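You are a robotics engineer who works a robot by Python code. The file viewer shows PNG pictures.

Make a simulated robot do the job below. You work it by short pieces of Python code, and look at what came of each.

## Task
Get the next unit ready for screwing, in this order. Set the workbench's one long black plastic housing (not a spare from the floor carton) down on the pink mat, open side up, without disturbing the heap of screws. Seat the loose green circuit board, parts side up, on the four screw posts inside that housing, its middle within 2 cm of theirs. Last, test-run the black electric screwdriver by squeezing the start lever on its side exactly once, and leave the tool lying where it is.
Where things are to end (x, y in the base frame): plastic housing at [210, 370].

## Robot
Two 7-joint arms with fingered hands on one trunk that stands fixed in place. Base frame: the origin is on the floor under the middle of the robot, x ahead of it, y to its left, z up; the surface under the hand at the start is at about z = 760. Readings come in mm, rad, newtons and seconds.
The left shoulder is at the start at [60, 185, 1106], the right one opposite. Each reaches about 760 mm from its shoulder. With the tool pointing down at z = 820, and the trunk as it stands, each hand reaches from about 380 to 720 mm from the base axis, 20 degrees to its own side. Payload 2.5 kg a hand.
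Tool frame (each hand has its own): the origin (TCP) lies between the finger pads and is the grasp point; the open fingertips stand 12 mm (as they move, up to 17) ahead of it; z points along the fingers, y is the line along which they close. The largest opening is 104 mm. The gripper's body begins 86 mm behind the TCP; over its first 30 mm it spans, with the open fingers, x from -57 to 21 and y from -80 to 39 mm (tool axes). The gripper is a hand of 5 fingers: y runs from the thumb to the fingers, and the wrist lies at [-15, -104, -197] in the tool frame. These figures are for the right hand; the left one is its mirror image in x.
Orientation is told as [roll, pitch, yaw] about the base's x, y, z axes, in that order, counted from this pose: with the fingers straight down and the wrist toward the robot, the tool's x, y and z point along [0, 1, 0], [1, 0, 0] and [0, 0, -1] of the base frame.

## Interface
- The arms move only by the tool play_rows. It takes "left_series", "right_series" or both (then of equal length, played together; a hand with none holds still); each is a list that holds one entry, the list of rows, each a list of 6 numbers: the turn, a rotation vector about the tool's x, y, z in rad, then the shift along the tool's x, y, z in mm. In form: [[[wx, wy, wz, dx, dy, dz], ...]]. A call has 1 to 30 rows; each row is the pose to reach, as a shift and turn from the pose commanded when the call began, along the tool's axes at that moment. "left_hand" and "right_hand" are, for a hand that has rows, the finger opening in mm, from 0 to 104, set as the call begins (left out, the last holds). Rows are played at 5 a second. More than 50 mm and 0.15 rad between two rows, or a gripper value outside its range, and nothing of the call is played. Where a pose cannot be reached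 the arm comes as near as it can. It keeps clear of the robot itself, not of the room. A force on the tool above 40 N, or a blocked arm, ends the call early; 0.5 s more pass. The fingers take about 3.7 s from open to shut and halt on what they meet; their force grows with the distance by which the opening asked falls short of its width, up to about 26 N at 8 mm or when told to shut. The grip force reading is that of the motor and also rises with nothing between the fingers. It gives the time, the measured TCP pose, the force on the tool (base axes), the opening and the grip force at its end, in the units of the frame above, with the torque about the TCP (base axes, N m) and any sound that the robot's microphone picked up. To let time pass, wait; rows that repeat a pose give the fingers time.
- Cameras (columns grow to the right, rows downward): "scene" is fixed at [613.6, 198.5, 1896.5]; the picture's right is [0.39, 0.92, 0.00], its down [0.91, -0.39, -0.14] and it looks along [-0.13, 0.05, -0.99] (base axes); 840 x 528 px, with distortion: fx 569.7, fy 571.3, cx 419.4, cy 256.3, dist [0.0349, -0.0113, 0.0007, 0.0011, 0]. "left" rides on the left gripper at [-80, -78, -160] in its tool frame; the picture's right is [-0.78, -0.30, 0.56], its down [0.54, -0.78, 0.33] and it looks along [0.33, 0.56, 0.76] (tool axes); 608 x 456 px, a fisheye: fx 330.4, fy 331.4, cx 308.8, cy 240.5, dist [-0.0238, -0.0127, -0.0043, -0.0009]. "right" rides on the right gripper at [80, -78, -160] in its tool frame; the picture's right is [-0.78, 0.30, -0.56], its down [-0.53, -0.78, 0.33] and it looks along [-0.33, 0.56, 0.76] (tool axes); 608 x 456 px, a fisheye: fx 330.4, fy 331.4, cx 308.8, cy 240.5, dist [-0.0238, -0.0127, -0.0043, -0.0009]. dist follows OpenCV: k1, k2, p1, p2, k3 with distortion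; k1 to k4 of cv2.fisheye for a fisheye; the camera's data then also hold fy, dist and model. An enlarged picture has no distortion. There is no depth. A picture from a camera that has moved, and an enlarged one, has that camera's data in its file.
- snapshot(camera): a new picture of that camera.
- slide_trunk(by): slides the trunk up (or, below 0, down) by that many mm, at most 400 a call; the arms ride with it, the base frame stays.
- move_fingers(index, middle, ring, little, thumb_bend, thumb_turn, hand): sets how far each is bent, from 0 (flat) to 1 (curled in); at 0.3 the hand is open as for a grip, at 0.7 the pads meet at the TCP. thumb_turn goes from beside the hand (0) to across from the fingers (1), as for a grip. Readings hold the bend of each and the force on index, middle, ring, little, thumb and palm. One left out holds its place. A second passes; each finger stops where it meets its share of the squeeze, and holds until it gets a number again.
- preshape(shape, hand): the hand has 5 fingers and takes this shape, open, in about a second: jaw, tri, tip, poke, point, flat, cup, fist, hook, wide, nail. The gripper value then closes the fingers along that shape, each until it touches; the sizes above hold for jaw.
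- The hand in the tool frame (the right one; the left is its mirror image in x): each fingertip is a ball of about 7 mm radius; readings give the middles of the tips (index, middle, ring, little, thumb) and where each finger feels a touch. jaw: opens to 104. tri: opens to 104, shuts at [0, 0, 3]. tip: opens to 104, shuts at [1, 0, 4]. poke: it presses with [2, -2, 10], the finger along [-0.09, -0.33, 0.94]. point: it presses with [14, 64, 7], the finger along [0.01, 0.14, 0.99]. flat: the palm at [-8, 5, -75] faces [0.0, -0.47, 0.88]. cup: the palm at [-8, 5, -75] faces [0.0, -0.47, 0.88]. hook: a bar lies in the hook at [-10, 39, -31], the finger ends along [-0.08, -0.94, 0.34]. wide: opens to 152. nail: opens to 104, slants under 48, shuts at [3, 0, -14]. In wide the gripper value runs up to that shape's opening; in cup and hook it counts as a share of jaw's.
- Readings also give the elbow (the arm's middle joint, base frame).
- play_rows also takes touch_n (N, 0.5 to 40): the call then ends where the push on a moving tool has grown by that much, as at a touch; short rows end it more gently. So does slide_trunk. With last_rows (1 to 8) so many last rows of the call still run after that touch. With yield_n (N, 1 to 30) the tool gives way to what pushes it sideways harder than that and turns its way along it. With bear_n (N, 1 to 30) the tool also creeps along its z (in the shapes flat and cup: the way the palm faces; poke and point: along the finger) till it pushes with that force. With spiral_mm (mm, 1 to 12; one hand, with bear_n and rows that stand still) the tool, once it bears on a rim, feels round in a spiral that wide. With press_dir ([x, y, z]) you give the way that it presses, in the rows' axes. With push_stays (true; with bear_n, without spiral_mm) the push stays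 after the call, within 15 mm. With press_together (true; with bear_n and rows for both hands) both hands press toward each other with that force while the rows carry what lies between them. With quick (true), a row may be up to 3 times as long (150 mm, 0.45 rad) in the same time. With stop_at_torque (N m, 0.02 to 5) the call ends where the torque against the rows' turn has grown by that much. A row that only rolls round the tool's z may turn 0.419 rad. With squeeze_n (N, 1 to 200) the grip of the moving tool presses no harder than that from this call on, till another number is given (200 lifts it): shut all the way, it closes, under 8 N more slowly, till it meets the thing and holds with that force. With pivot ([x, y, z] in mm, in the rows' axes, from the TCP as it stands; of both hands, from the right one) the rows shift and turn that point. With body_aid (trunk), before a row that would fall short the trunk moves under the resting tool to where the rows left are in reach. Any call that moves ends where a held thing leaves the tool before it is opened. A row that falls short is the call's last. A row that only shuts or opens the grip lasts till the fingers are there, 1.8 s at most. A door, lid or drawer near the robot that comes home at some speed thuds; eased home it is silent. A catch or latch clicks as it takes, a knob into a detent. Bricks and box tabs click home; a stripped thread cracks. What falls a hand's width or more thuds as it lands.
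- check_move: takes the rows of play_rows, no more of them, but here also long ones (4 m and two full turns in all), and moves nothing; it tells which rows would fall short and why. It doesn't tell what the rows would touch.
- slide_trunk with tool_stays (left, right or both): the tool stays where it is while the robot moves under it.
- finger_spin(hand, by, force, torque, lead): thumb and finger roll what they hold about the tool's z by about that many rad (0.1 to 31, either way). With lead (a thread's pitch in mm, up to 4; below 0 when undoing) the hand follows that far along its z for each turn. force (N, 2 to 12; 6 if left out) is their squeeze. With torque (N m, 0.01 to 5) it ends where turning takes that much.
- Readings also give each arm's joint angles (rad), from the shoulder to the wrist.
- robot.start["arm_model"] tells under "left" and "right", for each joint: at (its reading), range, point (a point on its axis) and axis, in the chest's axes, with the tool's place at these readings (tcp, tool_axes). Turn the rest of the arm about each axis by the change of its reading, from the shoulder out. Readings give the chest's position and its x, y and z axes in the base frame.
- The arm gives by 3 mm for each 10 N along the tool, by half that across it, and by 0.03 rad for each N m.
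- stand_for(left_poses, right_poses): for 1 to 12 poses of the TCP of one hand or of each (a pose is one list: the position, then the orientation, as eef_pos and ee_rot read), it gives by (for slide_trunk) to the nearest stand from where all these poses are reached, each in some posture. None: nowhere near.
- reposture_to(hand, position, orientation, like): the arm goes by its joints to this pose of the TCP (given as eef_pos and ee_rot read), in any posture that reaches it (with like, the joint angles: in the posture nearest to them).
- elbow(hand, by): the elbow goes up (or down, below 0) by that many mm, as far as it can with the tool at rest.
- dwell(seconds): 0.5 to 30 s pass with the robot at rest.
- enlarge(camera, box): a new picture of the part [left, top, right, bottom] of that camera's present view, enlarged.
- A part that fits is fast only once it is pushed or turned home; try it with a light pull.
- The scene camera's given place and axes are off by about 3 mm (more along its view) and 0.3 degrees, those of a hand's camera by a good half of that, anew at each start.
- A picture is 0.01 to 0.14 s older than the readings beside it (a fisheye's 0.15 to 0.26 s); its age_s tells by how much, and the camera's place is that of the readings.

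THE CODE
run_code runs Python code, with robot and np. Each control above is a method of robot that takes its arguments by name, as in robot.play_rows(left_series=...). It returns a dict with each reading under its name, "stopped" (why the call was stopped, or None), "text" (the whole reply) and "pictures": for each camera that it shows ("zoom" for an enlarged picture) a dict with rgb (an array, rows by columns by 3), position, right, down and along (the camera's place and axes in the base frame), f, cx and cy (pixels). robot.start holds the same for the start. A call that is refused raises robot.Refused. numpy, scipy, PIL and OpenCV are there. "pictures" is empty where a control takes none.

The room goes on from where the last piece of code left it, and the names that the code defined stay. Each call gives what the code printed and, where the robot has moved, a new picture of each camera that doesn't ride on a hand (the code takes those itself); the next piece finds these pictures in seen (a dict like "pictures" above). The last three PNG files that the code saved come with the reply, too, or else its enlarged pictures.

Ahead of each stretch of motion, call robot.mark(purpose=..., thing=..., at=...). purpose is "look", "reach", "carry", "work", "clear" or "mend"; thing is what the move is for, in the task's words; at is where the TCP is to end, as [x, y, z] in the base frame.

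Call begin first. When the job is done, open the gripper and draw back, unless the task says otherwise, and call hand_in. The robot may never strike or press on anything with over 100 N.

Request:
begin()

```text
The code runs in /workdir/runs/start0.
time_s: 0.0
left_eef_pos: [331.1, 388.5, 1047.0]
left_ee_rot: [0.001, -0.001, 0.0]
left_ft_force: [0.1, -0.3, 0.2]
left_torque: [-0.02, 0.03, -0.03]
left_width: 103.8
left_finger_force: 0.0
left_shape: jaw
left_bend: [0.3, 0.3, 0.3, 0.3, 0.3, 0.97]
left_finger forces: [0.0, 0.1, 0.0, 0.0, 0.1, 0.1]
left_fingertips: [[-6.4, 58.2, 3.1], [10.8, 59.3, 4.0], [27.9, 60.4, -0.8], [43.1, 56.5, -19.4], [0.0, -59.2, 2.2]]
left_joint angles: [-0.475, 1.332, 1.234, 2.058, 1.527, -1.709, 0.262]
left_elbow: [45.7, 453.9, 1063.4]
right_eef_pos: [485.6, 47.3, 1016.0]
right_ee_rot: [0.0, 0.002, 0.0]
right_ft_force: [0.6, -1.2, 0.9]
right_torque: [0.02, 0.02, -0.01]
right_width: 103.5
right_finger_force: 0.1
right_shape: jaw
right_bend: [0.3, 0.3, 0.3, 0.3, 0.3, 0.97]
right_finger forces: [0.0, 0.1, 0.0, 0.0, 0.0, 0.1]
right_fingertips: [[5.9, 58.2, 3.1], [-10.5, 59.0, 4.1], [-28.3, 58.9, -0.7], [-42.5, 57.0, -20.1], [-0.5, -59.1, 2.0]]
right_joint angles: [1.738, 0.188, -1.384, 1.58, -2.04, 1.655, -1.813]
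right_elbow: [324.0, -215.9, 1153.5]
trunk travel left (down, up): [-501.0, 439.0]
chest position: [-0.7, 0.4, 1106.9]
chest axes: [[1.0, 0.0, 0.0], [0.0, 1.0, 0.0], [0.0, 0.0, 1.0]]
at 0 s; pictures: scene
```

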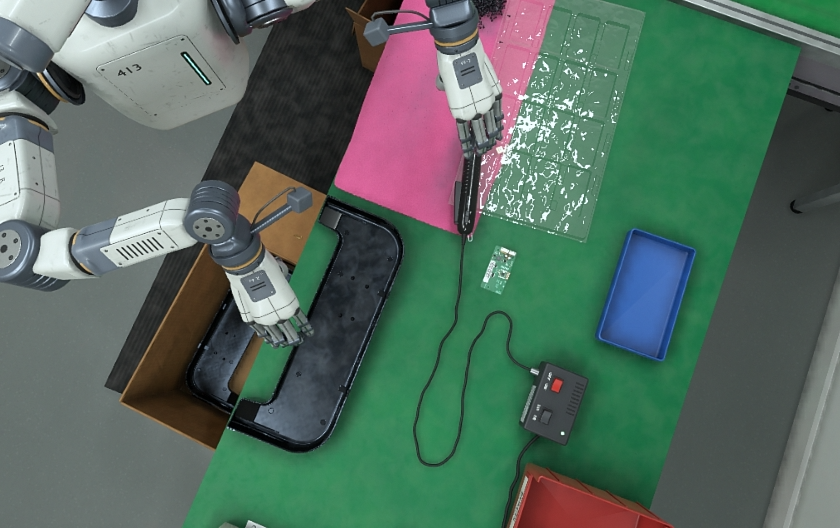

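```python
from PIL import Image
import cv2
print(robot.start.keys())
print(robot.start['arm_model'])
P=robot.start['pictures']
print({k:{kk:(vv if kk!='rgb' else vv.shape) for kk,vv in v.items()} for k,v in P.items()})
l=robot.snapshot(camera='left'); r=robot.snapshot(camera='right')
print(l['text'])
print({kk:(vv if kk!='rgb' else vv.shape) for kk,vv in l['pictures']['left'].items()})
Image.fromarray(l['pictures']['left']['rgb']).resize((1216,912),Image.LANCZOS).save('l.png')
Image.fromarray(r['pictures']['right']['rgb']).resize((1216,912),Image.LANCZOS).save('r.png')
Image.fromarray(P['scene']['rgb']).resize((1680,1056),Image.LANCZOS).save('s.png')
L0=l['pictures']['left'];R0=r['pictures']['right'];S0=P['scene']
```

```text
dict_keys(['stopped', 'text', 'time_s', 'left_eef_pos', 'left_ee_rot', 'left_ft_force', 'left_torque', 'left_width', 'left_finger_force', 'left_shape', 'left_bend', 'left_finger forces', 'left_fingertips', 'left_joint angles', 'left_elbow', 'right_eef_pos', 'right_ee_rot', 'right_ft_force', 'right_torque', 'right_width', 'right_finger_force', 'right_shape', 'right_bend', 'right_finger forces', 'right_fingertips', 'right_joint angles', 'right_elbow', 'trunk travel left (down, up)', 'chest position', 'chest axes', 'pictures', 'arm_model'])
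{'left': {'at': [-0.47473, 1.33186, 1.23308, 2.05827, 1.52664, -1.7085, 0.2625], 'range': [[-1.15192, 2.96706], [-0.40143, 2.56563], [-2.56563, 2.56563], [0.03491, 2.51327], [-2.86234, 2.86234], [-2.00713, 2.00713], [-3.00197, 3.00197]], 'point': [[60.0, 126.2, 0.0], [60.0, 185.0, 0.0], [51.2, 263.7, -17.1], [45.1, 451.8, -43.6], [106.5, 449.6, 15.9], [226.9, 404.1, 137.1], [260.0, 404.0, 93.2]], 'axis': [[0.0, -1.0, 0.0], [0.8894, 0.0, -0.457], [0.1082, -0.9716, 0.2106], [0.6921, -0.0784, -0.7175], [-0.6812, 0.2577, -0.6853], [-0.2079, -0.9656, -0.1564], [-0.6018, 0.0002, 0.7987]], 'slides': [False, False, False, False, False, False, False], 'tcp': [331.4, 389.0, -60.2], 'tool_axes': [[0.0006, 1.0, 0.0003], [1.0, -0.0006, -0.0001], [-0.0001, 0.0003, -1.0]]}, 'right': {'at': [1.73817, 0.18815, -1.38474, 1.58022, -2.04099, 1.65492, -1.81375], 'range': [[-1.15192, 2.96706], [-0.40143, 2.56563], [-2.56563, 2.56563], [0.03491, 2.51327], [-2.86234, 2.86234], [-2.00713, 2.00713], [-3.00197, 3.00197]], 'point': [[60.0, -126.2, 0.0], [60.0, -185.0, 0.0], [138.5, -200.2, 13.3], [324.5, -216.2, 48.4], [355.7, -139.3, 69.4], [380.7, 31.7, 106.7], [413.8, 31.7, 62.8]], 'axis': [[0.0, -1.0, 0.0], [0.1666, 0.0, -0.986], [0.9686, -0.187, 0.1636], [-0.1978, -0.1818, 0.9632], [0.1413, 0.9671, 0.2115], [-0.7751, 0.241, -0.5841], [0.6018, 0.0, -0.7986]], 'slides': [False, False, False, False, False, False, False], 'tcp': [485.1, 46.7, -90.5], 'tool_axes': [[0.0004, 1.0, 0.0003], [1.0, -0.0004, 0.0], [0.0, 0.0003, -1.0]]}}
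{'scene': {'position': array([ 613.6,  198.5, 1896.5]), 'right': array([0.3913, 0.9203, 0.    ]), 'down': array([ 0.9113, -0.3875, -0.139 ]), 'along': array([-0.1279,  0.0544, -0.9903]), 'f': 569.7, 'cx': 419.4, 'cy': 256.3, 'fy': 571.3, 'dist': array([ 0.0349, -0.0113,  0.0007,  0.0011,  0.    ]), 'model': 'radial', 'age_s': 0.035, 'rgb': (528, 840, 3)}, 'right': {'position': array([ 407.3,  126.3, 1175.4]), 'right': array([ 0.2955, -0.7764,  0.5568]), 'down': array([-0.7767, -0.5345, -0.3331]), 'along': array([ 0.5563, -0.334 , -0.7609]), 'f': 330.4, 'cx': 308.8, 'cy': 240.5, 'fy': 331.4, 'dist': array([-0.0238, -0.0127, -0.0043, -0.0009]), 'model': 'fisheye', 'age_s': 0.229, 'rgb': (456, 608, 3)}, 'left': {'position': array([ 252.7,  307.8, 1207. ]), 'right': array([-0.2963, -0.7751, -0.5581]), 'down': array([-0.7769,  0.5355, -0.3312]), 'along': array([ 0.5556,  0.3355, -0.7609]), 'f': 330.4, 'cx': 308.8, 'cy': 240.5, 'fy': 331.4, 'dist': array([-0.0238, -0.0127, -0.0043, -0.0009]), 'model': 'fisheye', 'age_s': 0.218, 'rgb': (456, 608, 3)}}
taken
{'position': array([ 252.7,  307.8, 1207. ]), 'right': array([-0.2963, -0.7751, -0.5581]), 'down': array([-0.7769,  0.5355, -0.3312]), 'along': array([ 0.5556,  0.3355, -0.7609]), 'f': 330.4, 'cx': 308.8, 'cy': 240.5, 'fy': 331.4, 'dist': array([-0.0238, -0.0127, -0.0043, -0.0009]), 'model': 'fisheye', 'age_s': 0.218, 'rgb': (456, 608, 3)}
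at 0 s; pictures: l.png, r.png, s.png
```

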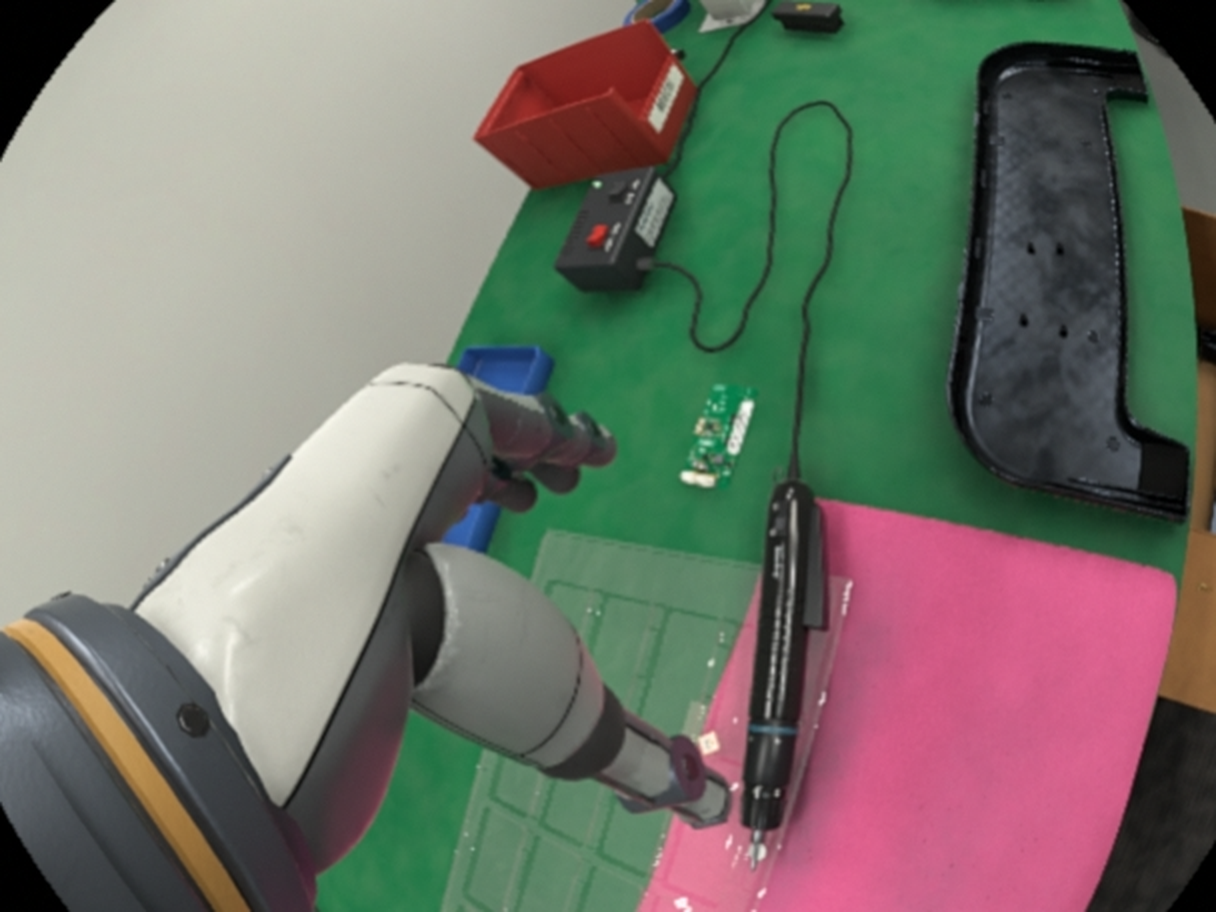

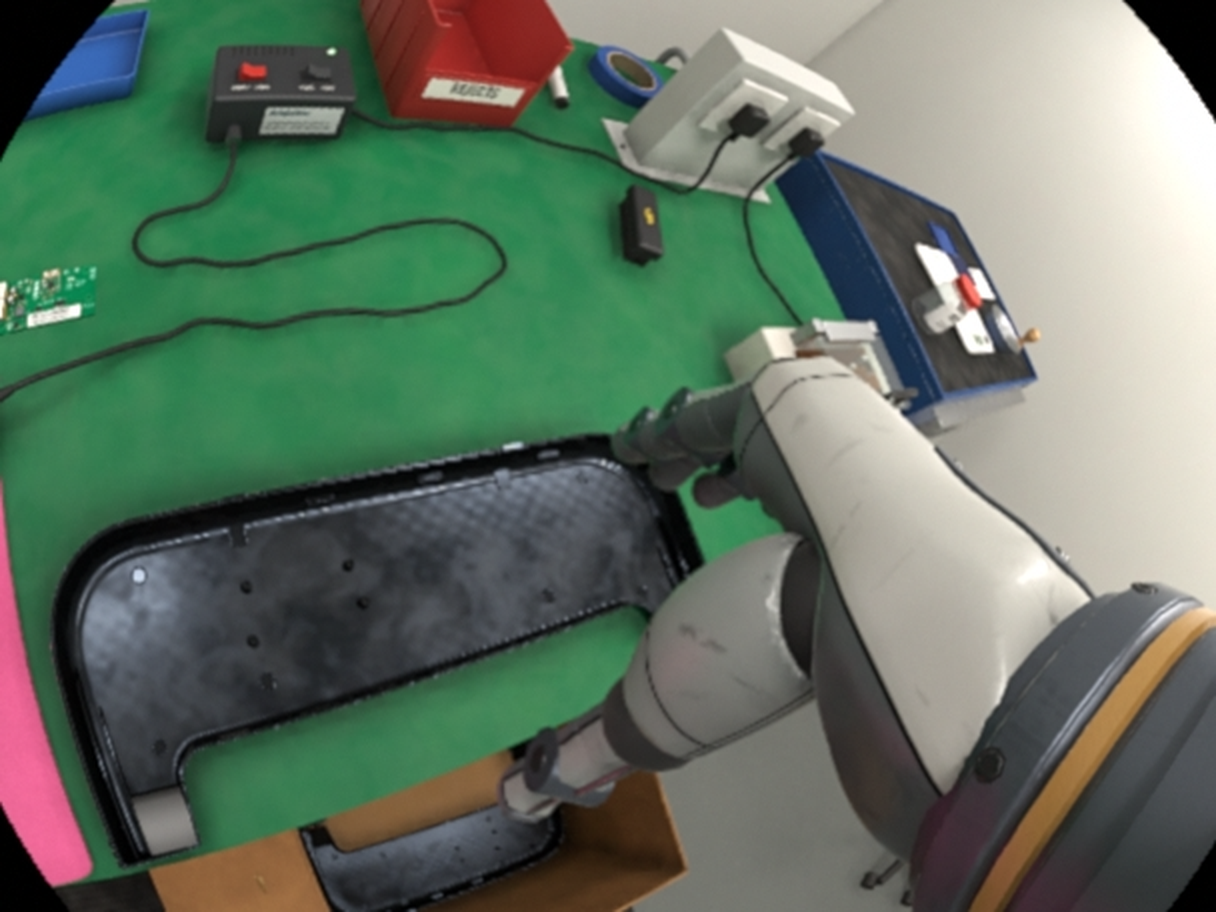

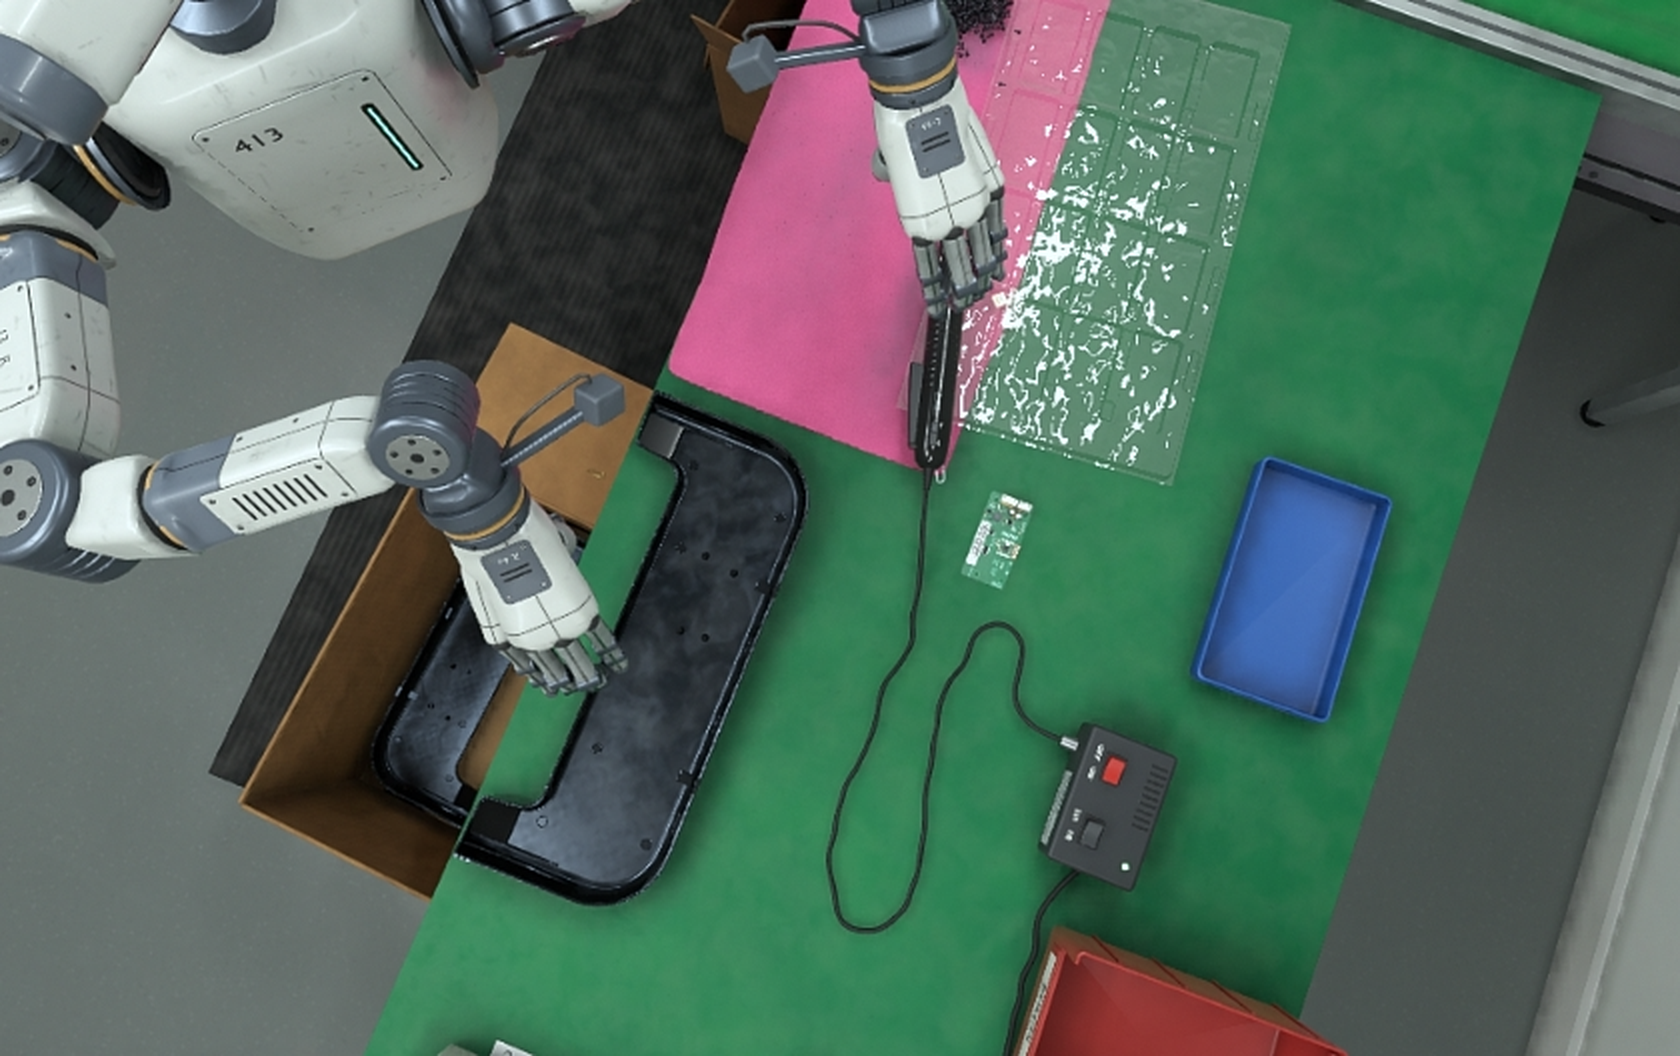

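```python
from scipy.spatial.transform import Rotation as Rot
from PIL import ImageDraw
def camR(c): return np.array([c['right'],c['down'],c['along']],float)
def proj(c,P):
    P=np.atleast_2d(np.array(P,float)); q=(P-c['position'])@camR(c).T
    x=q[:,0]/q[:,2]; y=q[:,1]/q[:,2]; m=c.get('model'); d=c.get('dist')
    if m=='fisheye':
        r=np.hypot(q[:,0],q[:,1]); th=np.arctan2(r,q[:,2]); td=th*(1+d[0]*th**2+d[1]*th**4+d[2]*th**6+d[3]*th**8)
        td=np.where(th>1.4,100,td)
        x=td*q[:,0]/np.maximum(r,1e-9); y=td*q[:,1]/np.maximum(r,1e-9)
    elif m=='radial' and d is not None:
        r2=x*x+y*y; k=1+d[0]*r2+d[1]*r2**2+d[4]*r2**3
        x,y=x*k+2*d[2]*x*y+d[3]*(r2+2*x*x), y*k+d[2]*(r2+2*y*y)+2*d[3]*x*y
    return np.stack([c['f']*x+c['cx'],c.get('fy',c['f'])*y+c['cy']],1)
def ray(c,u,v):
    x=(u-c['cx'])/c['f']; y=(v-c['cy'])/c.get('fy',c['f']); m=c.get('model'); d=c.get('dist')
    if m=='fisheye':
        td=np.hypot(x,y); th=td
        for i in range(30): th=td/(1+d[0]*th**2+d[1]*th**4+d[2]*th**6+d[3]*th**8)
        q=np.array([np.sin(th)*x/td,np.sin(th)*y/td,np.cos(th)])
    else:
        if m=='radial' and d is not None:
            x,y=cv2.undistortPoints(np.array([[[x,y]]],float),np.eye(3),np.array(d,float))[0,0]
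        q=np.array([x,y,1.]); q/=np.linalg.norm(q)
    return q@camR(c)
def hit(c,u,v,z=760):
    d=ray(c,u,v); return c['position']+d*(z-c['position'][2])/d[2]
def tri(obs):
    A=np.zeros((3,3));b=np.zeros(3)
    for c,u,v in obs:
        d=ray(c,u,v);M=np.eye(3)-np.outer(d,d);A+=M;b+=M@c['position']
    p=np.linalg.solve(A,b)
    return p,[float(np.linalg.norm(np.cross(p-c['position'],ray(c,u,v)))) for c,u,v in obs]
def ortho(c,x0,x1,y0,y1,z=760,s=1.5,grid=50,fn=None,gam=1.0):
    # picture: up = +x, left=+y
    W=int((y1-y0)*s);H=int((x1-x0)*s)
    Y,X=np.meshgrid(y1-np.arange(W)/s,x1-np.arange(H)/s)
    uv=proj(c,np.stack([X.ravel(),Y.ravel(),np.full(X.size,z)],1)).astype(np.float32)
    im=cv2.remap(c['rgb'],uv[:,0].reshape(H,W),uv[:,1].reshape(H,W),cv2.INTER_CUBIC)
    if gam!=1: im=(255*(im/255.)**gam).astype(np.uint8)
    I=Image.fromarray(im);D=ImageDraw.Draw(I,'RGBA')
    if grid:
        for x in range(int(np.ceil(x0/grid))*grid,int(x1)+1,grid):
            D.line([(0,(x1-x)*s),(W,(x1-x)*s)],fill=(255,255,0,70));D.text((2,(x1-x)*s),str(x),fill=(255,255,0,255))
        for y in range(int(np.ceil(y0/grid))*grid,int(y1)+1,grid):
            D.line([((y1-y)*s,0),((y1-y)*s,H)],fill=(255,255,0,70));D.text(((y1-y)*s+2,2),str(y),fill=(255,255,0,255))
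    if fn: I.save(fn)
    return I
np.set_printoptions(precision=3,suppress=True)
ortho(S0,0,1000,-250,850,s=1.2,fn='o1.png')
ortho(L0,0,1000,-250,850,s=1.2,fn='o2.png')
ortho(R0,0,1000,-250,850,s=1.2,fn='o3.png')
```

```text
at 0 s; pictures: o1.png, o2.png, o3.png
```

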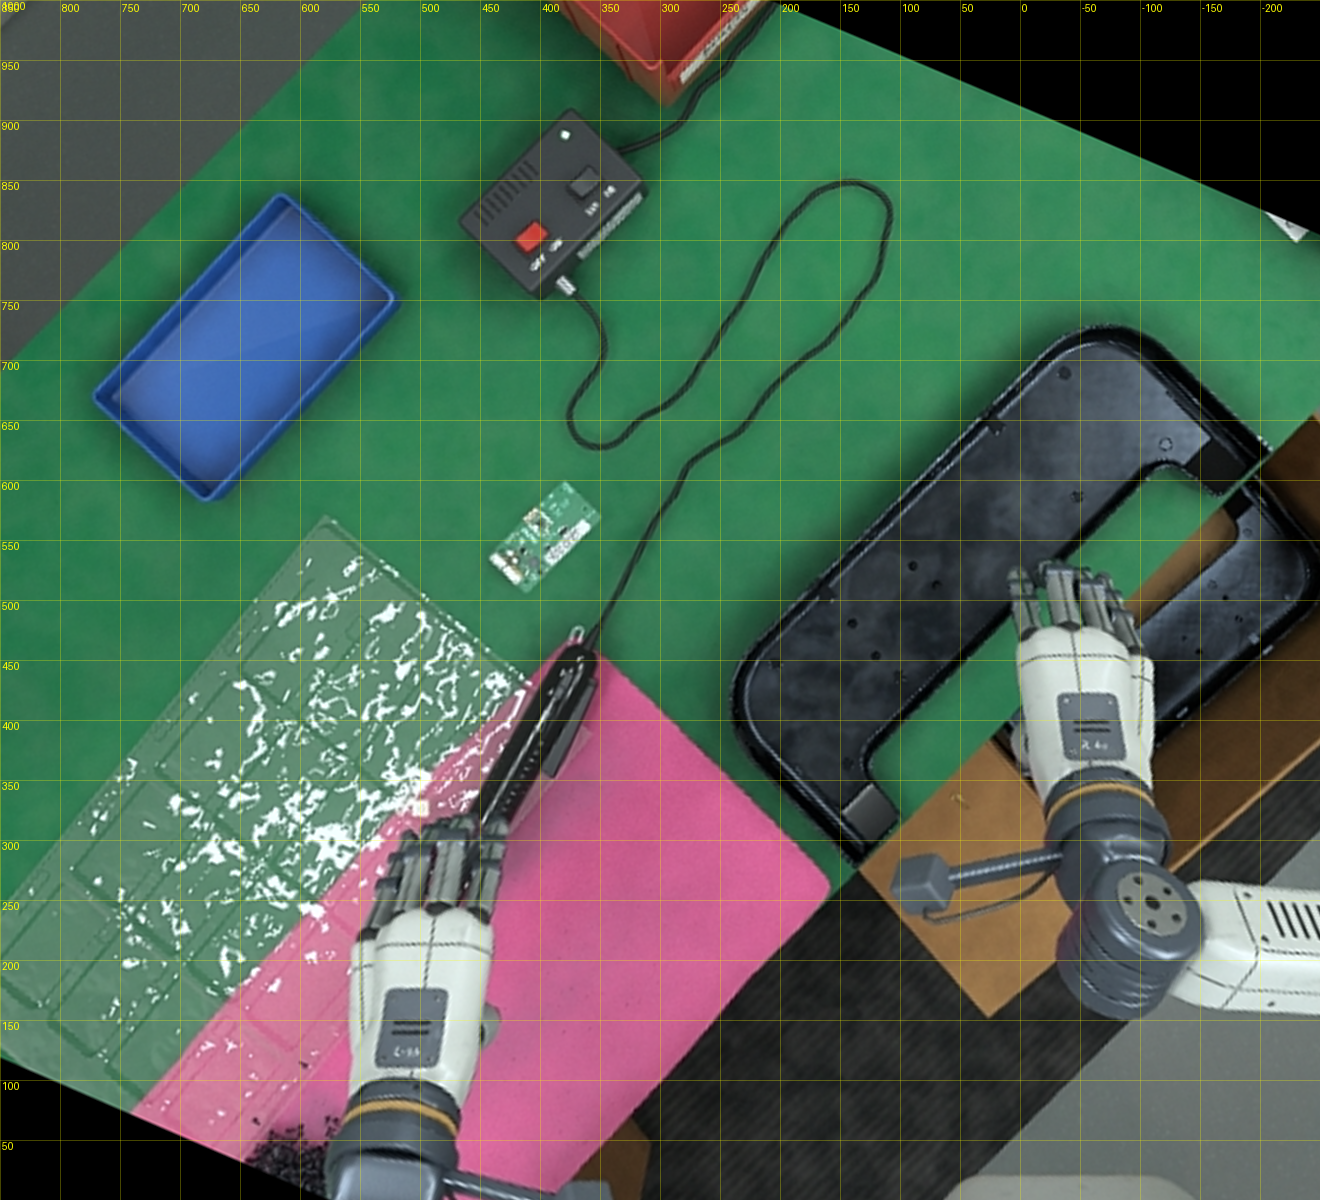

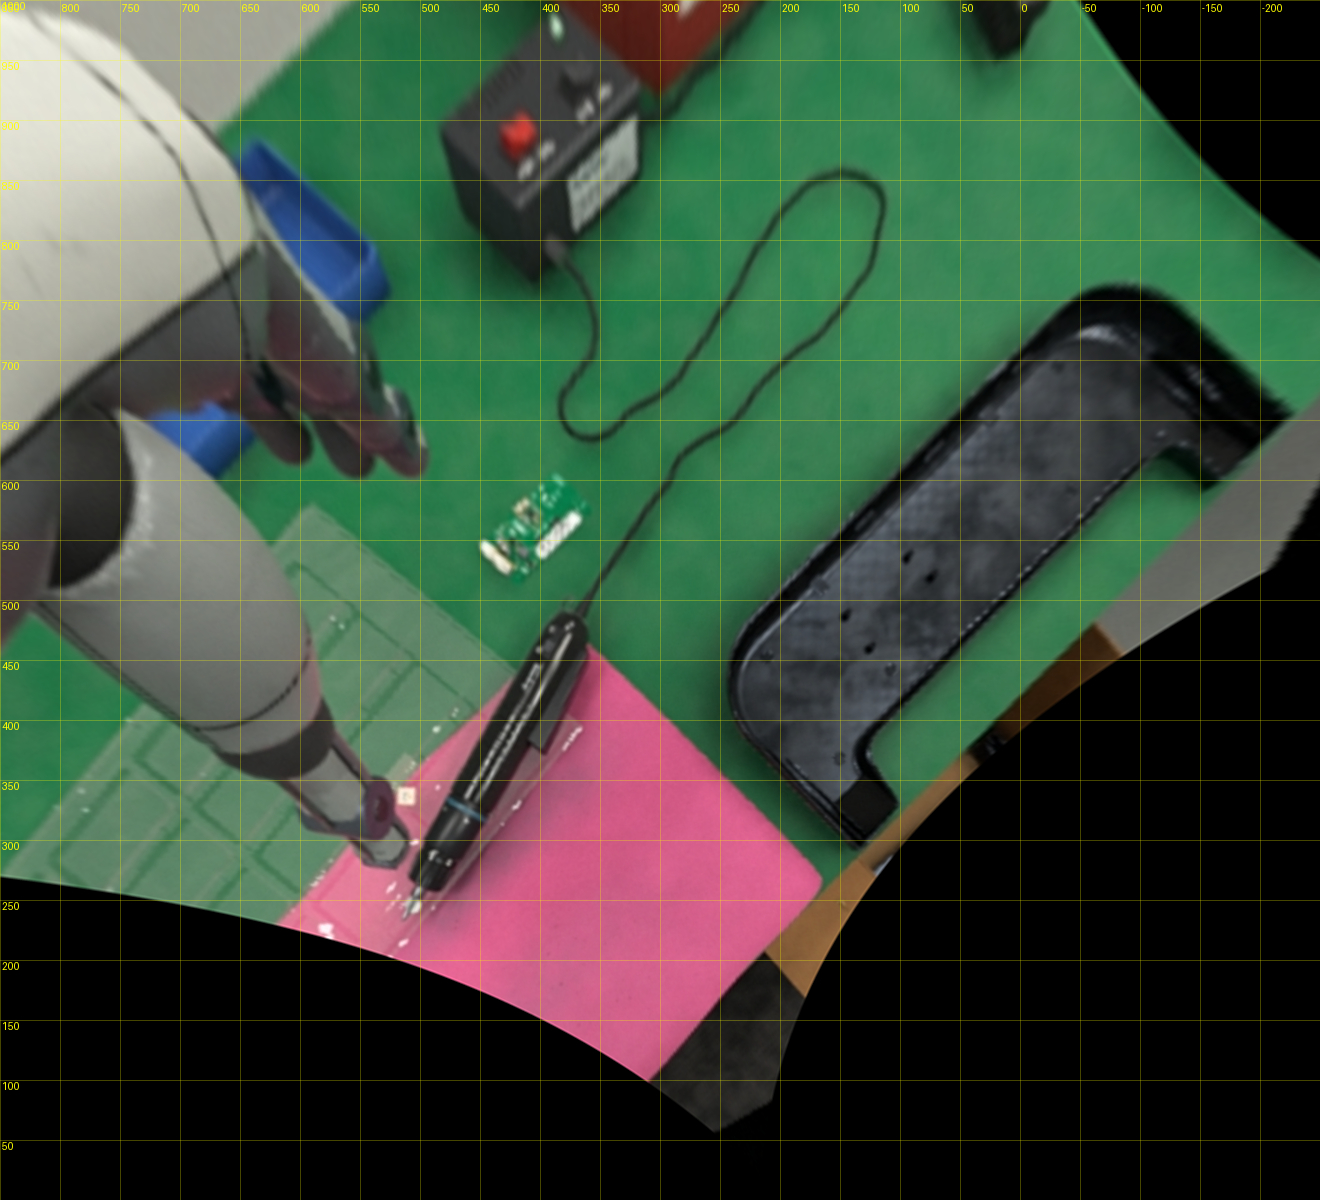

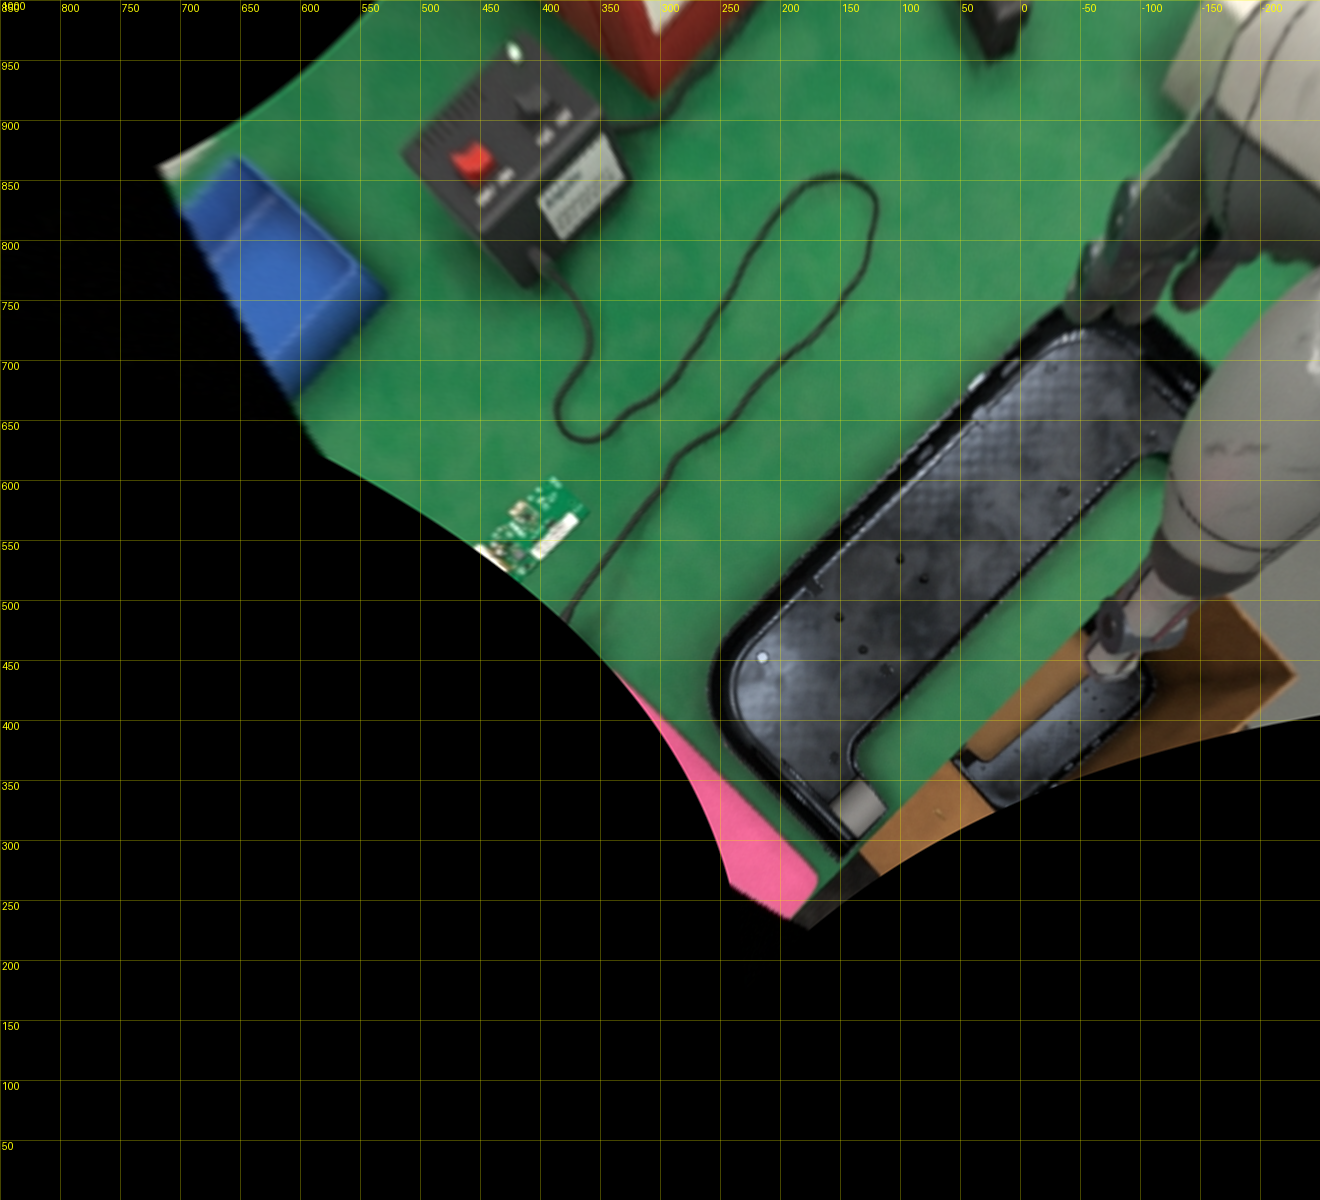

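```python
def zoom(cam,box,fn=None,gam=1.0):
    z=robot.enlarge(camera=cam,box=box)['pictures']['zoom']
    if fn:
        im=z['rgb']
        if gam!=1: im=(255*(im/255.)**gam).astype(np.uint8)
        Image.fromarray(im).save(fn)
    return z
Z1=zoom('scene',[290,185,430,325],'z1.png',0.6)
Z2=zoom('scene',[215,320,375,460],'z2.png',0.6)
Z3=zoom('scene',[440,225,530,305],'z3.png')
print({k:(v if k!='rgb' else v.shape) for k,v in Z1.items()})
```

```text
{'position': array([ 613.6,  198.5, 1896.5]), 'right': array([0.391, 0.92 , 0.   ]), 'down': array([ 0.911, -0.388, -0.139]), 'along': array([-0.128,  0.054, -0.99 ]), 'f': 2147.0, 'cx': 643.5, 'cy': 267.6, 'age_s': 0.035, 'rgb': (526, 840, 3)}
at 0 s; pictures: z1.png, z2.png, z3.png
```

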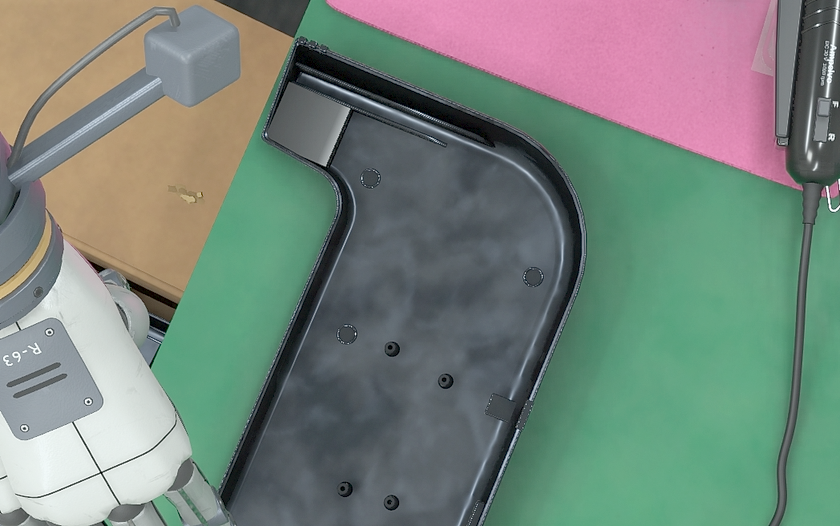

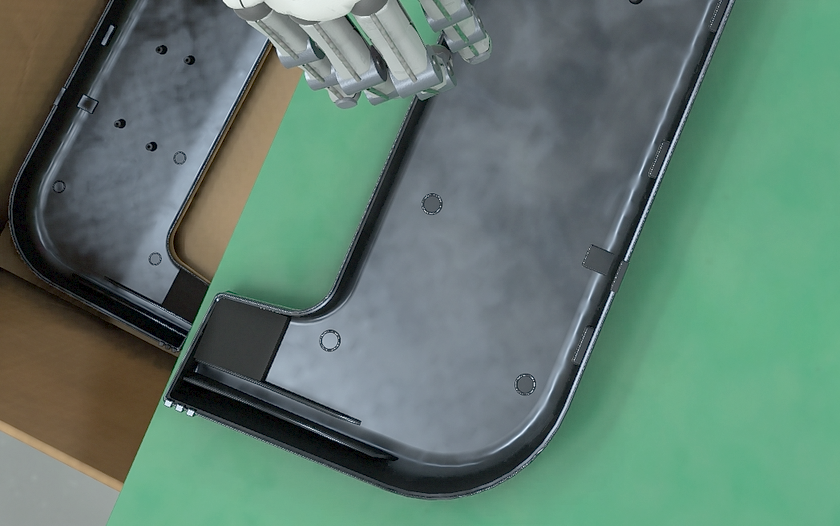

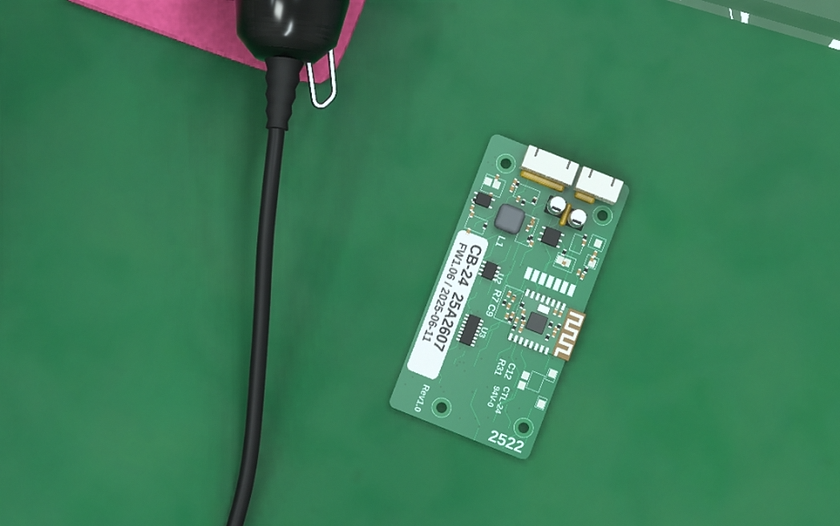

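```python
ZL1=zoom('left',[320,180,400,250],'z1.png')
ZL2=zoom('left',[340,230,450,445],'z2.png',0.7)
ZL3=zoom('left',[465,100,608,270],'z3.png',0.6)
```

```text
at 0 s; pictures: z1.png, z2.png, z3.png
```

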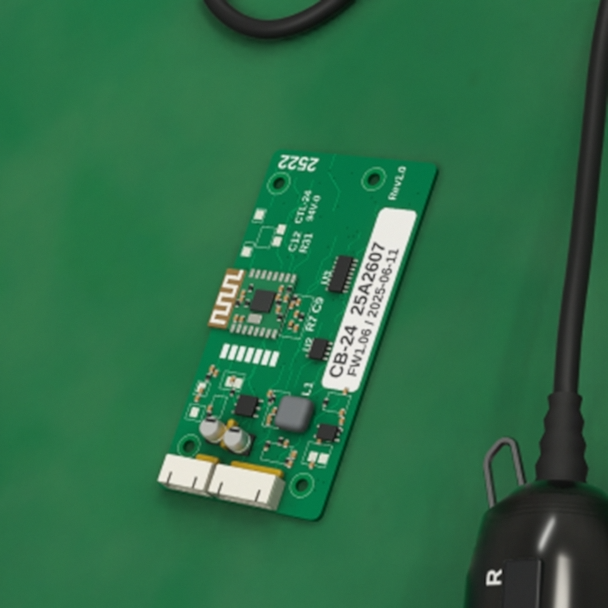

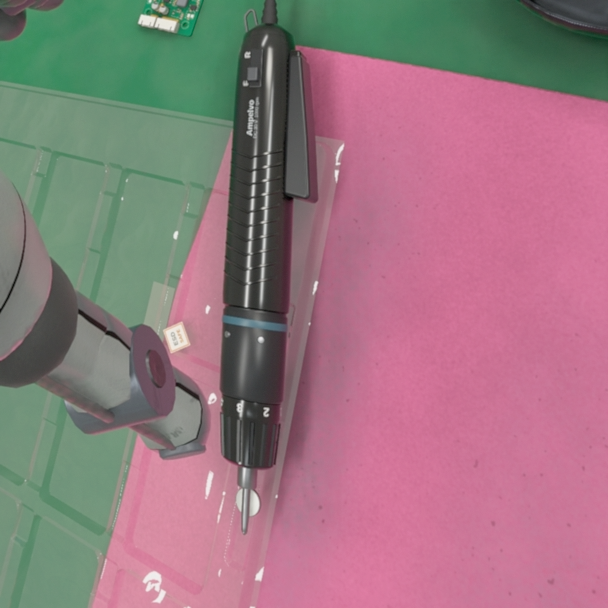

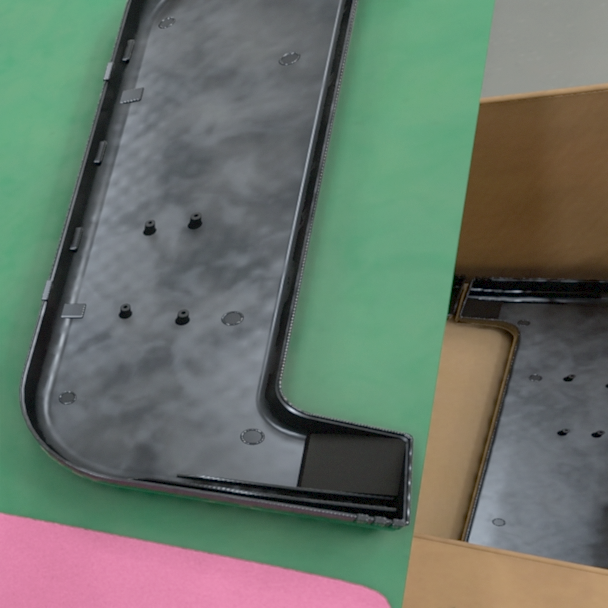

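```python
ZR1=zoom('right',[15,230,215,440],'z1.png',0.6)
ZR2=zoom('right',[170,200,360,350],'z2.png',0.6)
ZR3=zoom('right',[0,120,70,180],'z3.png')
```

```text
at 0 s; pictures: z1.png, z2.png, z3.png
```

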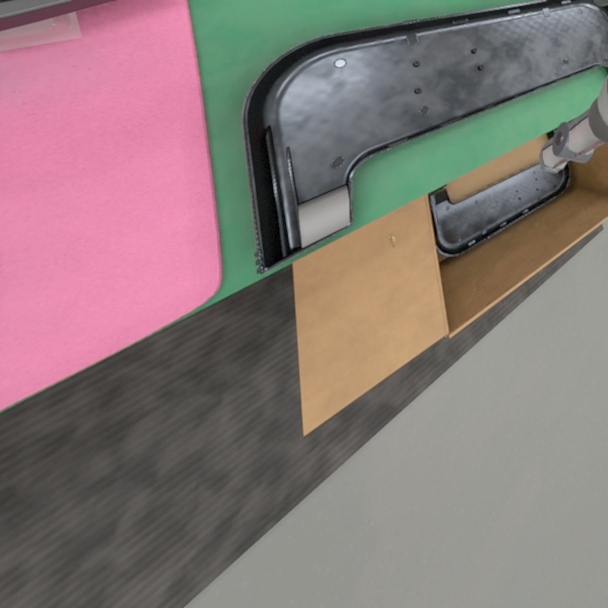

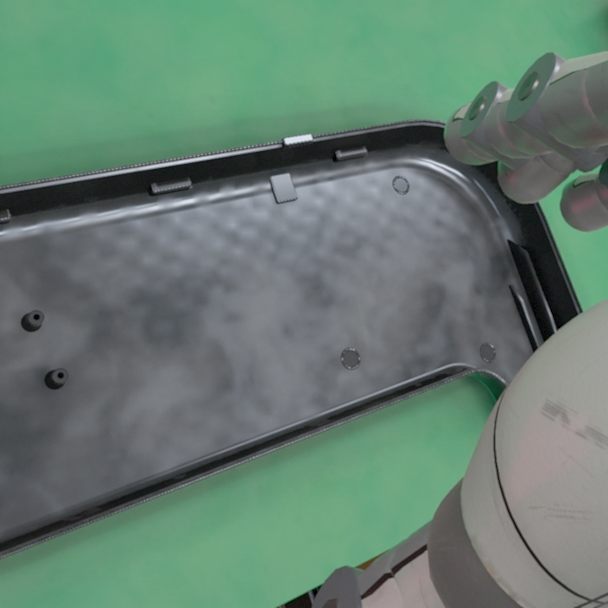

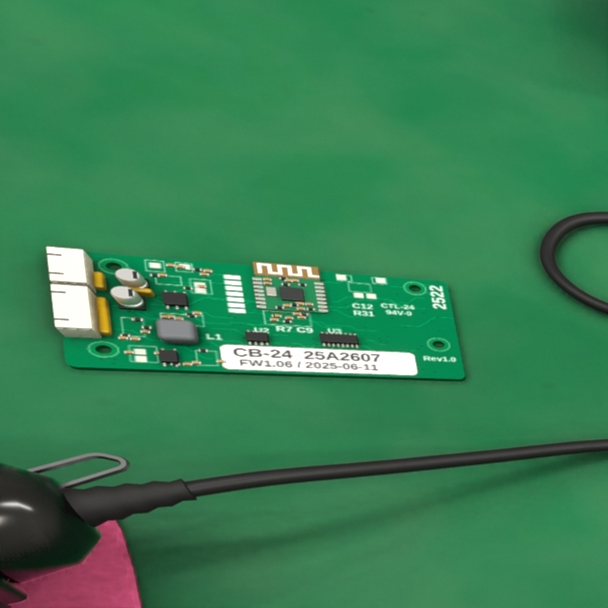

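```python
Z4=zoom('scene',[420,0,560,90],'z1.png',0.8)
Z5=zoom('scene',[410,140,530,250],'z2.png',0.6)
Z6=zoom('scene',[320,0,560,240],'z3.png')
```

```text
at 0 s; pictures: z1.png, z2.png, z3.png
```

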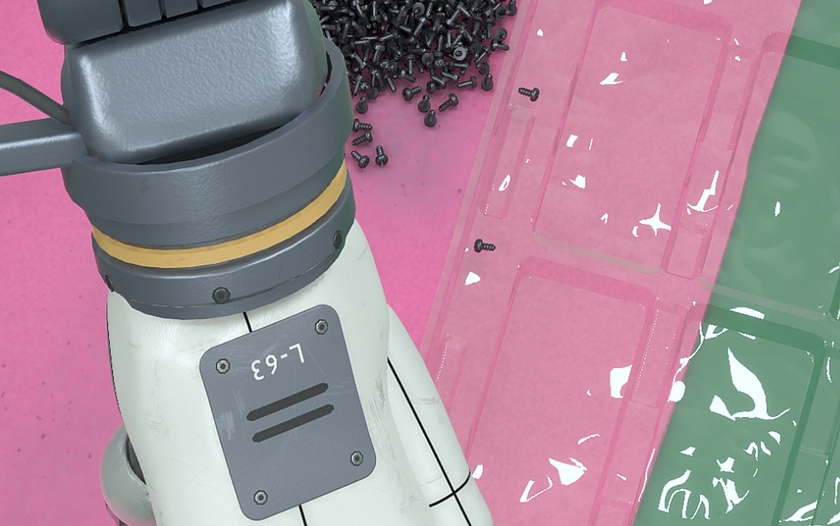

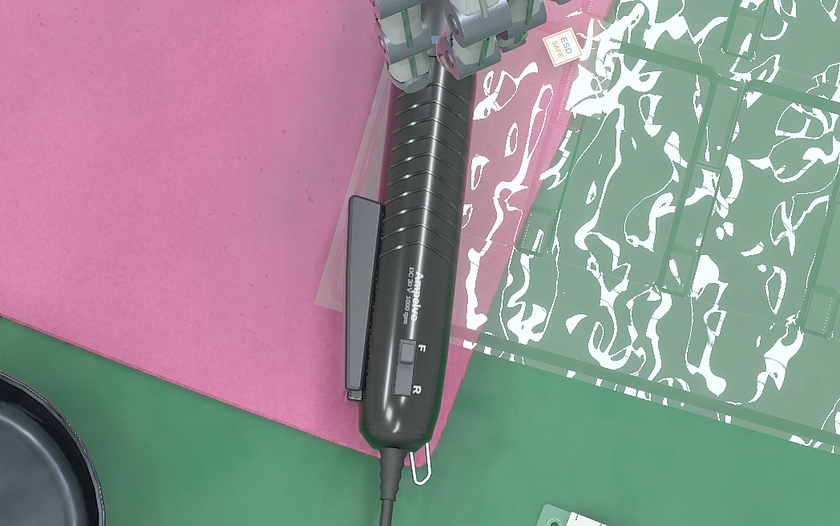

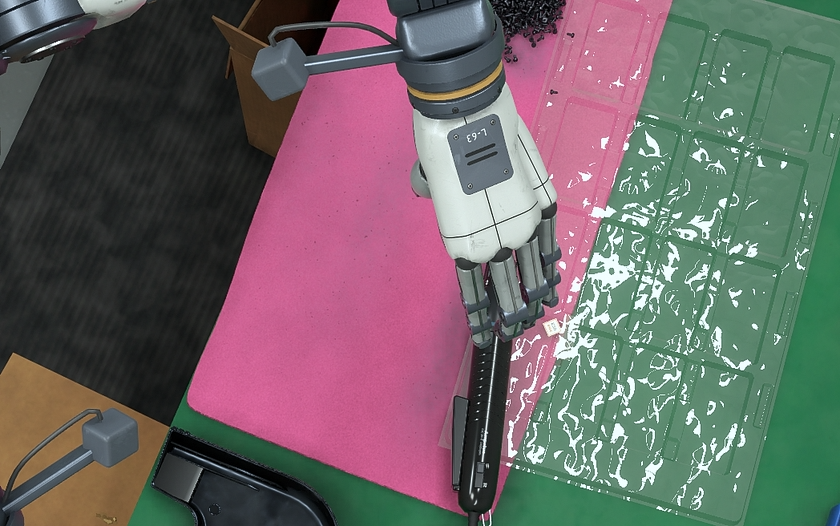

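```python
pts={'A':[(Z3,505,162),(ZL1,302,484),(ZR3,103,349)],'B':[(Z3,603,215),(ZL1,189,444),(ZR3,113,265)],'C':[(Z3,523,428),(ZL1,279,183),(ZR3,414,288)],'D':[(Z3,441,407),(ZL1,374,178),(ZR3,438,343)],
'P1':[(Z1,393,349),(ZL3,184,313),(ZR1,419,90)],'P2':[(Z1,447,381),(ZL3,126,307),(ZR1,417,62)],'P3':[(Z1,392,503),(ZL3,150,223),(ZR2,37,316)],'P4':[(Z1,346,489),(ZL3,196,216),(ZR2,61,374)],
'M1':[(Z1,370,178),(ZL3,252,437),(ZR1,337,162)],'M2':[(Z1,533,277),(ZL3,67,398),(ZR1,340,63)],'M3':[(Z1,347,334),(ZL3,232,318),(ZR1,424,110)],
'M4':[(Z2,432,203),(ZL3,290,59),(ZR2,350,358)],'M5':[(Z2,525,384),(ZL3,167,23),(ZR2,401,185)],
'rimcorner_in':[(Z1,263,136),(ZL3,412,436),(ZR1,352,225)],'rimcorner_out':[(Z1,298,39),(ZL3,408,524),(ZR1,261,272)]}
for k,o in pts.items():
    p,e=tri(o); print(k,p,np.round(e,1),'LR',tri(o[1:])[0], 'SL',tri(o[:2])[0],'SR',tri([o[0],o[2]])[0])
```

```text
A [516.941 414.133 768.009] [3.8 3.1 1.8] LR [519.729 419.129 761.881] SL [516.709 414.117 765.52 ] SR [516.989 409.493 775.665]
B [543.18  434.642 767.854] [3.6 2.9 1.7] LR [545.94  439.494 762.378] SL [543.156 434.68  765.324] SR [543.06  430.455 774.344]
C [592.462 386.679 766.607] [4.3 2.9 2. ] LR [594.908 390.704 762.447] SL [593.052 386.386 763.362] SR [591.704 382.898 773.29 ]
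D [577.23  366.431 767.188] [4.2 2.9 2.2] LR [579.728 370.321 762.805] SL [577.669 366.054 763.627] SR [576.498 362.529 774.967]
P1 [457.366 126.111 770.469] [4.2 1.1 3.6] LR [457.555 128.382 771.056] SL [457.174 123.662 766.95 ] SR [457.681 126.179 786.183]
P2 [484.172 146.254 772.063] [4.5 1.5 4. ] LR [484.45  148.569 772.101] SL [484.03  143.66  767.791] SR [484.041 145.8   787.733]
P3 [532.09   95.702 771.189] [4.6 1.1 4. ] LR [531.951  98.341 772.304] SL [532.091  93.047 768.091] SR [531.346  95.987 779.751]
P4 [516.12   75.999 770.707] [4.4 0.9 4. ] LR [516.095  78.563 771.873] SL [515.88   73.364 767.953] SR [515.616  76.669 779.153]
M1 [366.894 150.519 762.795] [6.  1.8 4.6] LR [367.63  153.485 762.558] SL [365.951 147.353 757.071] SR [375.756 149.091 818.873]
M2 [450.095 210.013 765.187] [5.5 2.6 3.6] LR [451.219 212.843 762.422] SL [449.863 208.024 760.048] SR [450.891 206.419 787.977]
M3 [440.099 107.491 762.887] [5.7 1.5 4.6] LR [440.613 110.517 763.54 ] SL [439.627 104.337 758.796] SR [441.014 108.24  785.889]
M4 [589.245 -41.936 760.237] [5.4 0.5 5. ] LR [587.841 -37.034 764.05 ] SL [588.676 -44.961 758.912] SR [588.812 -41.496 762.476]
M5 [691.957 -30.99  760.943] [5.4 0.8 4.7] LR [689.22  -26.06  764.934] SL [691.889 -33.913 759.412] SR [691.211 -30.779 763.129]
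rimcorner_in [326.439 105.828 774.306] [4.8 0.9 4. ] LR [327.384 108.435 775.418] SL [325.386 103.041 770.916] SR [351.904 112.651 886.922]
rimcorner_out [288.863 144.207 789.758] [5.5 1.  5. ] LR [289.783 147.117 790.853] SL [287.089 140.551 783.534] SR [314.711 143.677 875.737]
at 0 s; pictures: none, as the robot has not moved
```

```python
from scipy.optimize import least_squares
def zoom_at(cam,c,P,half,fn=None,gam=1.0):
    u,v=proj(c,P)[0]; H,W=c['rgb'].shape[:2]
    box=[int(max(0,u-half)),int(max(0,v-half)),int(min(W,u+half)),int(min(H,v+half))]
    return zoom(cam,box,fn,gam)
def adj(c,x):
    d=dict(c); Rr=Rot.from_rotvec(x[:3]).as_matrix()
    for k in('right','down','along'): d[k]=Rr@c[k]
    d['position']=c['position']+x[3:6]; return d
names=[k for k in pts if not k.startswith('rim')]
def res(x):
    r=[]
    for i,k in enumerate(names):
        p=x[18+3*i:21+3*i]
        for j,(c,u,v) in enumerate(pts[k]):
            r+=list((proj(adj(c,x[6*j:6*j+6]),p)[0]-[u,v])/1.0)
    for j,(sa,sp) in enumerate([(0.005,3),(0.003,1.8),(0.003,1.8)]):
        r+=list(x[6*j:6*j+3]/sa)+list(x[6*j+3:6*j+6]/sp)
    zs=x[18:].reshape(-1,3)[:,2]
    r+=list((zs[:4]-zs[:4].mean())/0.2)+list((zs[4:8]-zs[4:8].mean())/0.2)+list((zs[8:]-zs[8:].mean())/0.2)+[(zs[8:].mean()-zs[:4].mean()-1)/1.0]
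    return np.array(r)
x0=np.concatenate([np.zeros(18)]+[tri(pts[k])[0] for k in names])
sol=least_squares(res,x0,x_scale='jac'); X=sol.x
print(sol.cost,X[:18].reshape(3,6))
for i,k in enumerate(names): print(k,X[18+3*i:21+3*i])
cS=lambda c:adj(c,X[:6]); cL0=lambda c:adj(c,X[6:12]); cR0=lambda c:adj(c,X[12:18])
ZL4=zoom_at('left',L0,[345,135,775],45,'z1.png',0.5)
ZR4=zoom_at('right',R0,[345,135,775],45,'z2.png',0.5)
ZL5=zoom_at('left',L0,[620,-120,775],35,'z3.png',0.5)
```

```text
14.89227539865199 [[ 0.005 -0.002 -0.001  0.438  0.826 -0.086]
 [-0.002 -0.001  0.002  0.795  0.666 -1.123]
 [-0.002  0.    -0.001 -0.953 -0.964  1.154]]
A [519.358 418.384 762.392]
B [545.808 439.055 762.39 ]
C [595.19  390.323 762.286]
D [579.915 369.985 762.377]
P1 [458.281 128.357 771.006]
P2 [485.203 148.159 771.015]
P3 [533.004  97.633 771.014]
P4 [516.924  77.99  771.025]
M1 [367.697 152.466 762.798]
M2 [451.222 212.01  762.794]
M3 [440.873 109.378 762.804]
M4 [589.231 -38.876 762.793]
M5 [691.99  -28.421 762.769]
at 0 s; pictures: z1.png, z2.png, z3.png
```

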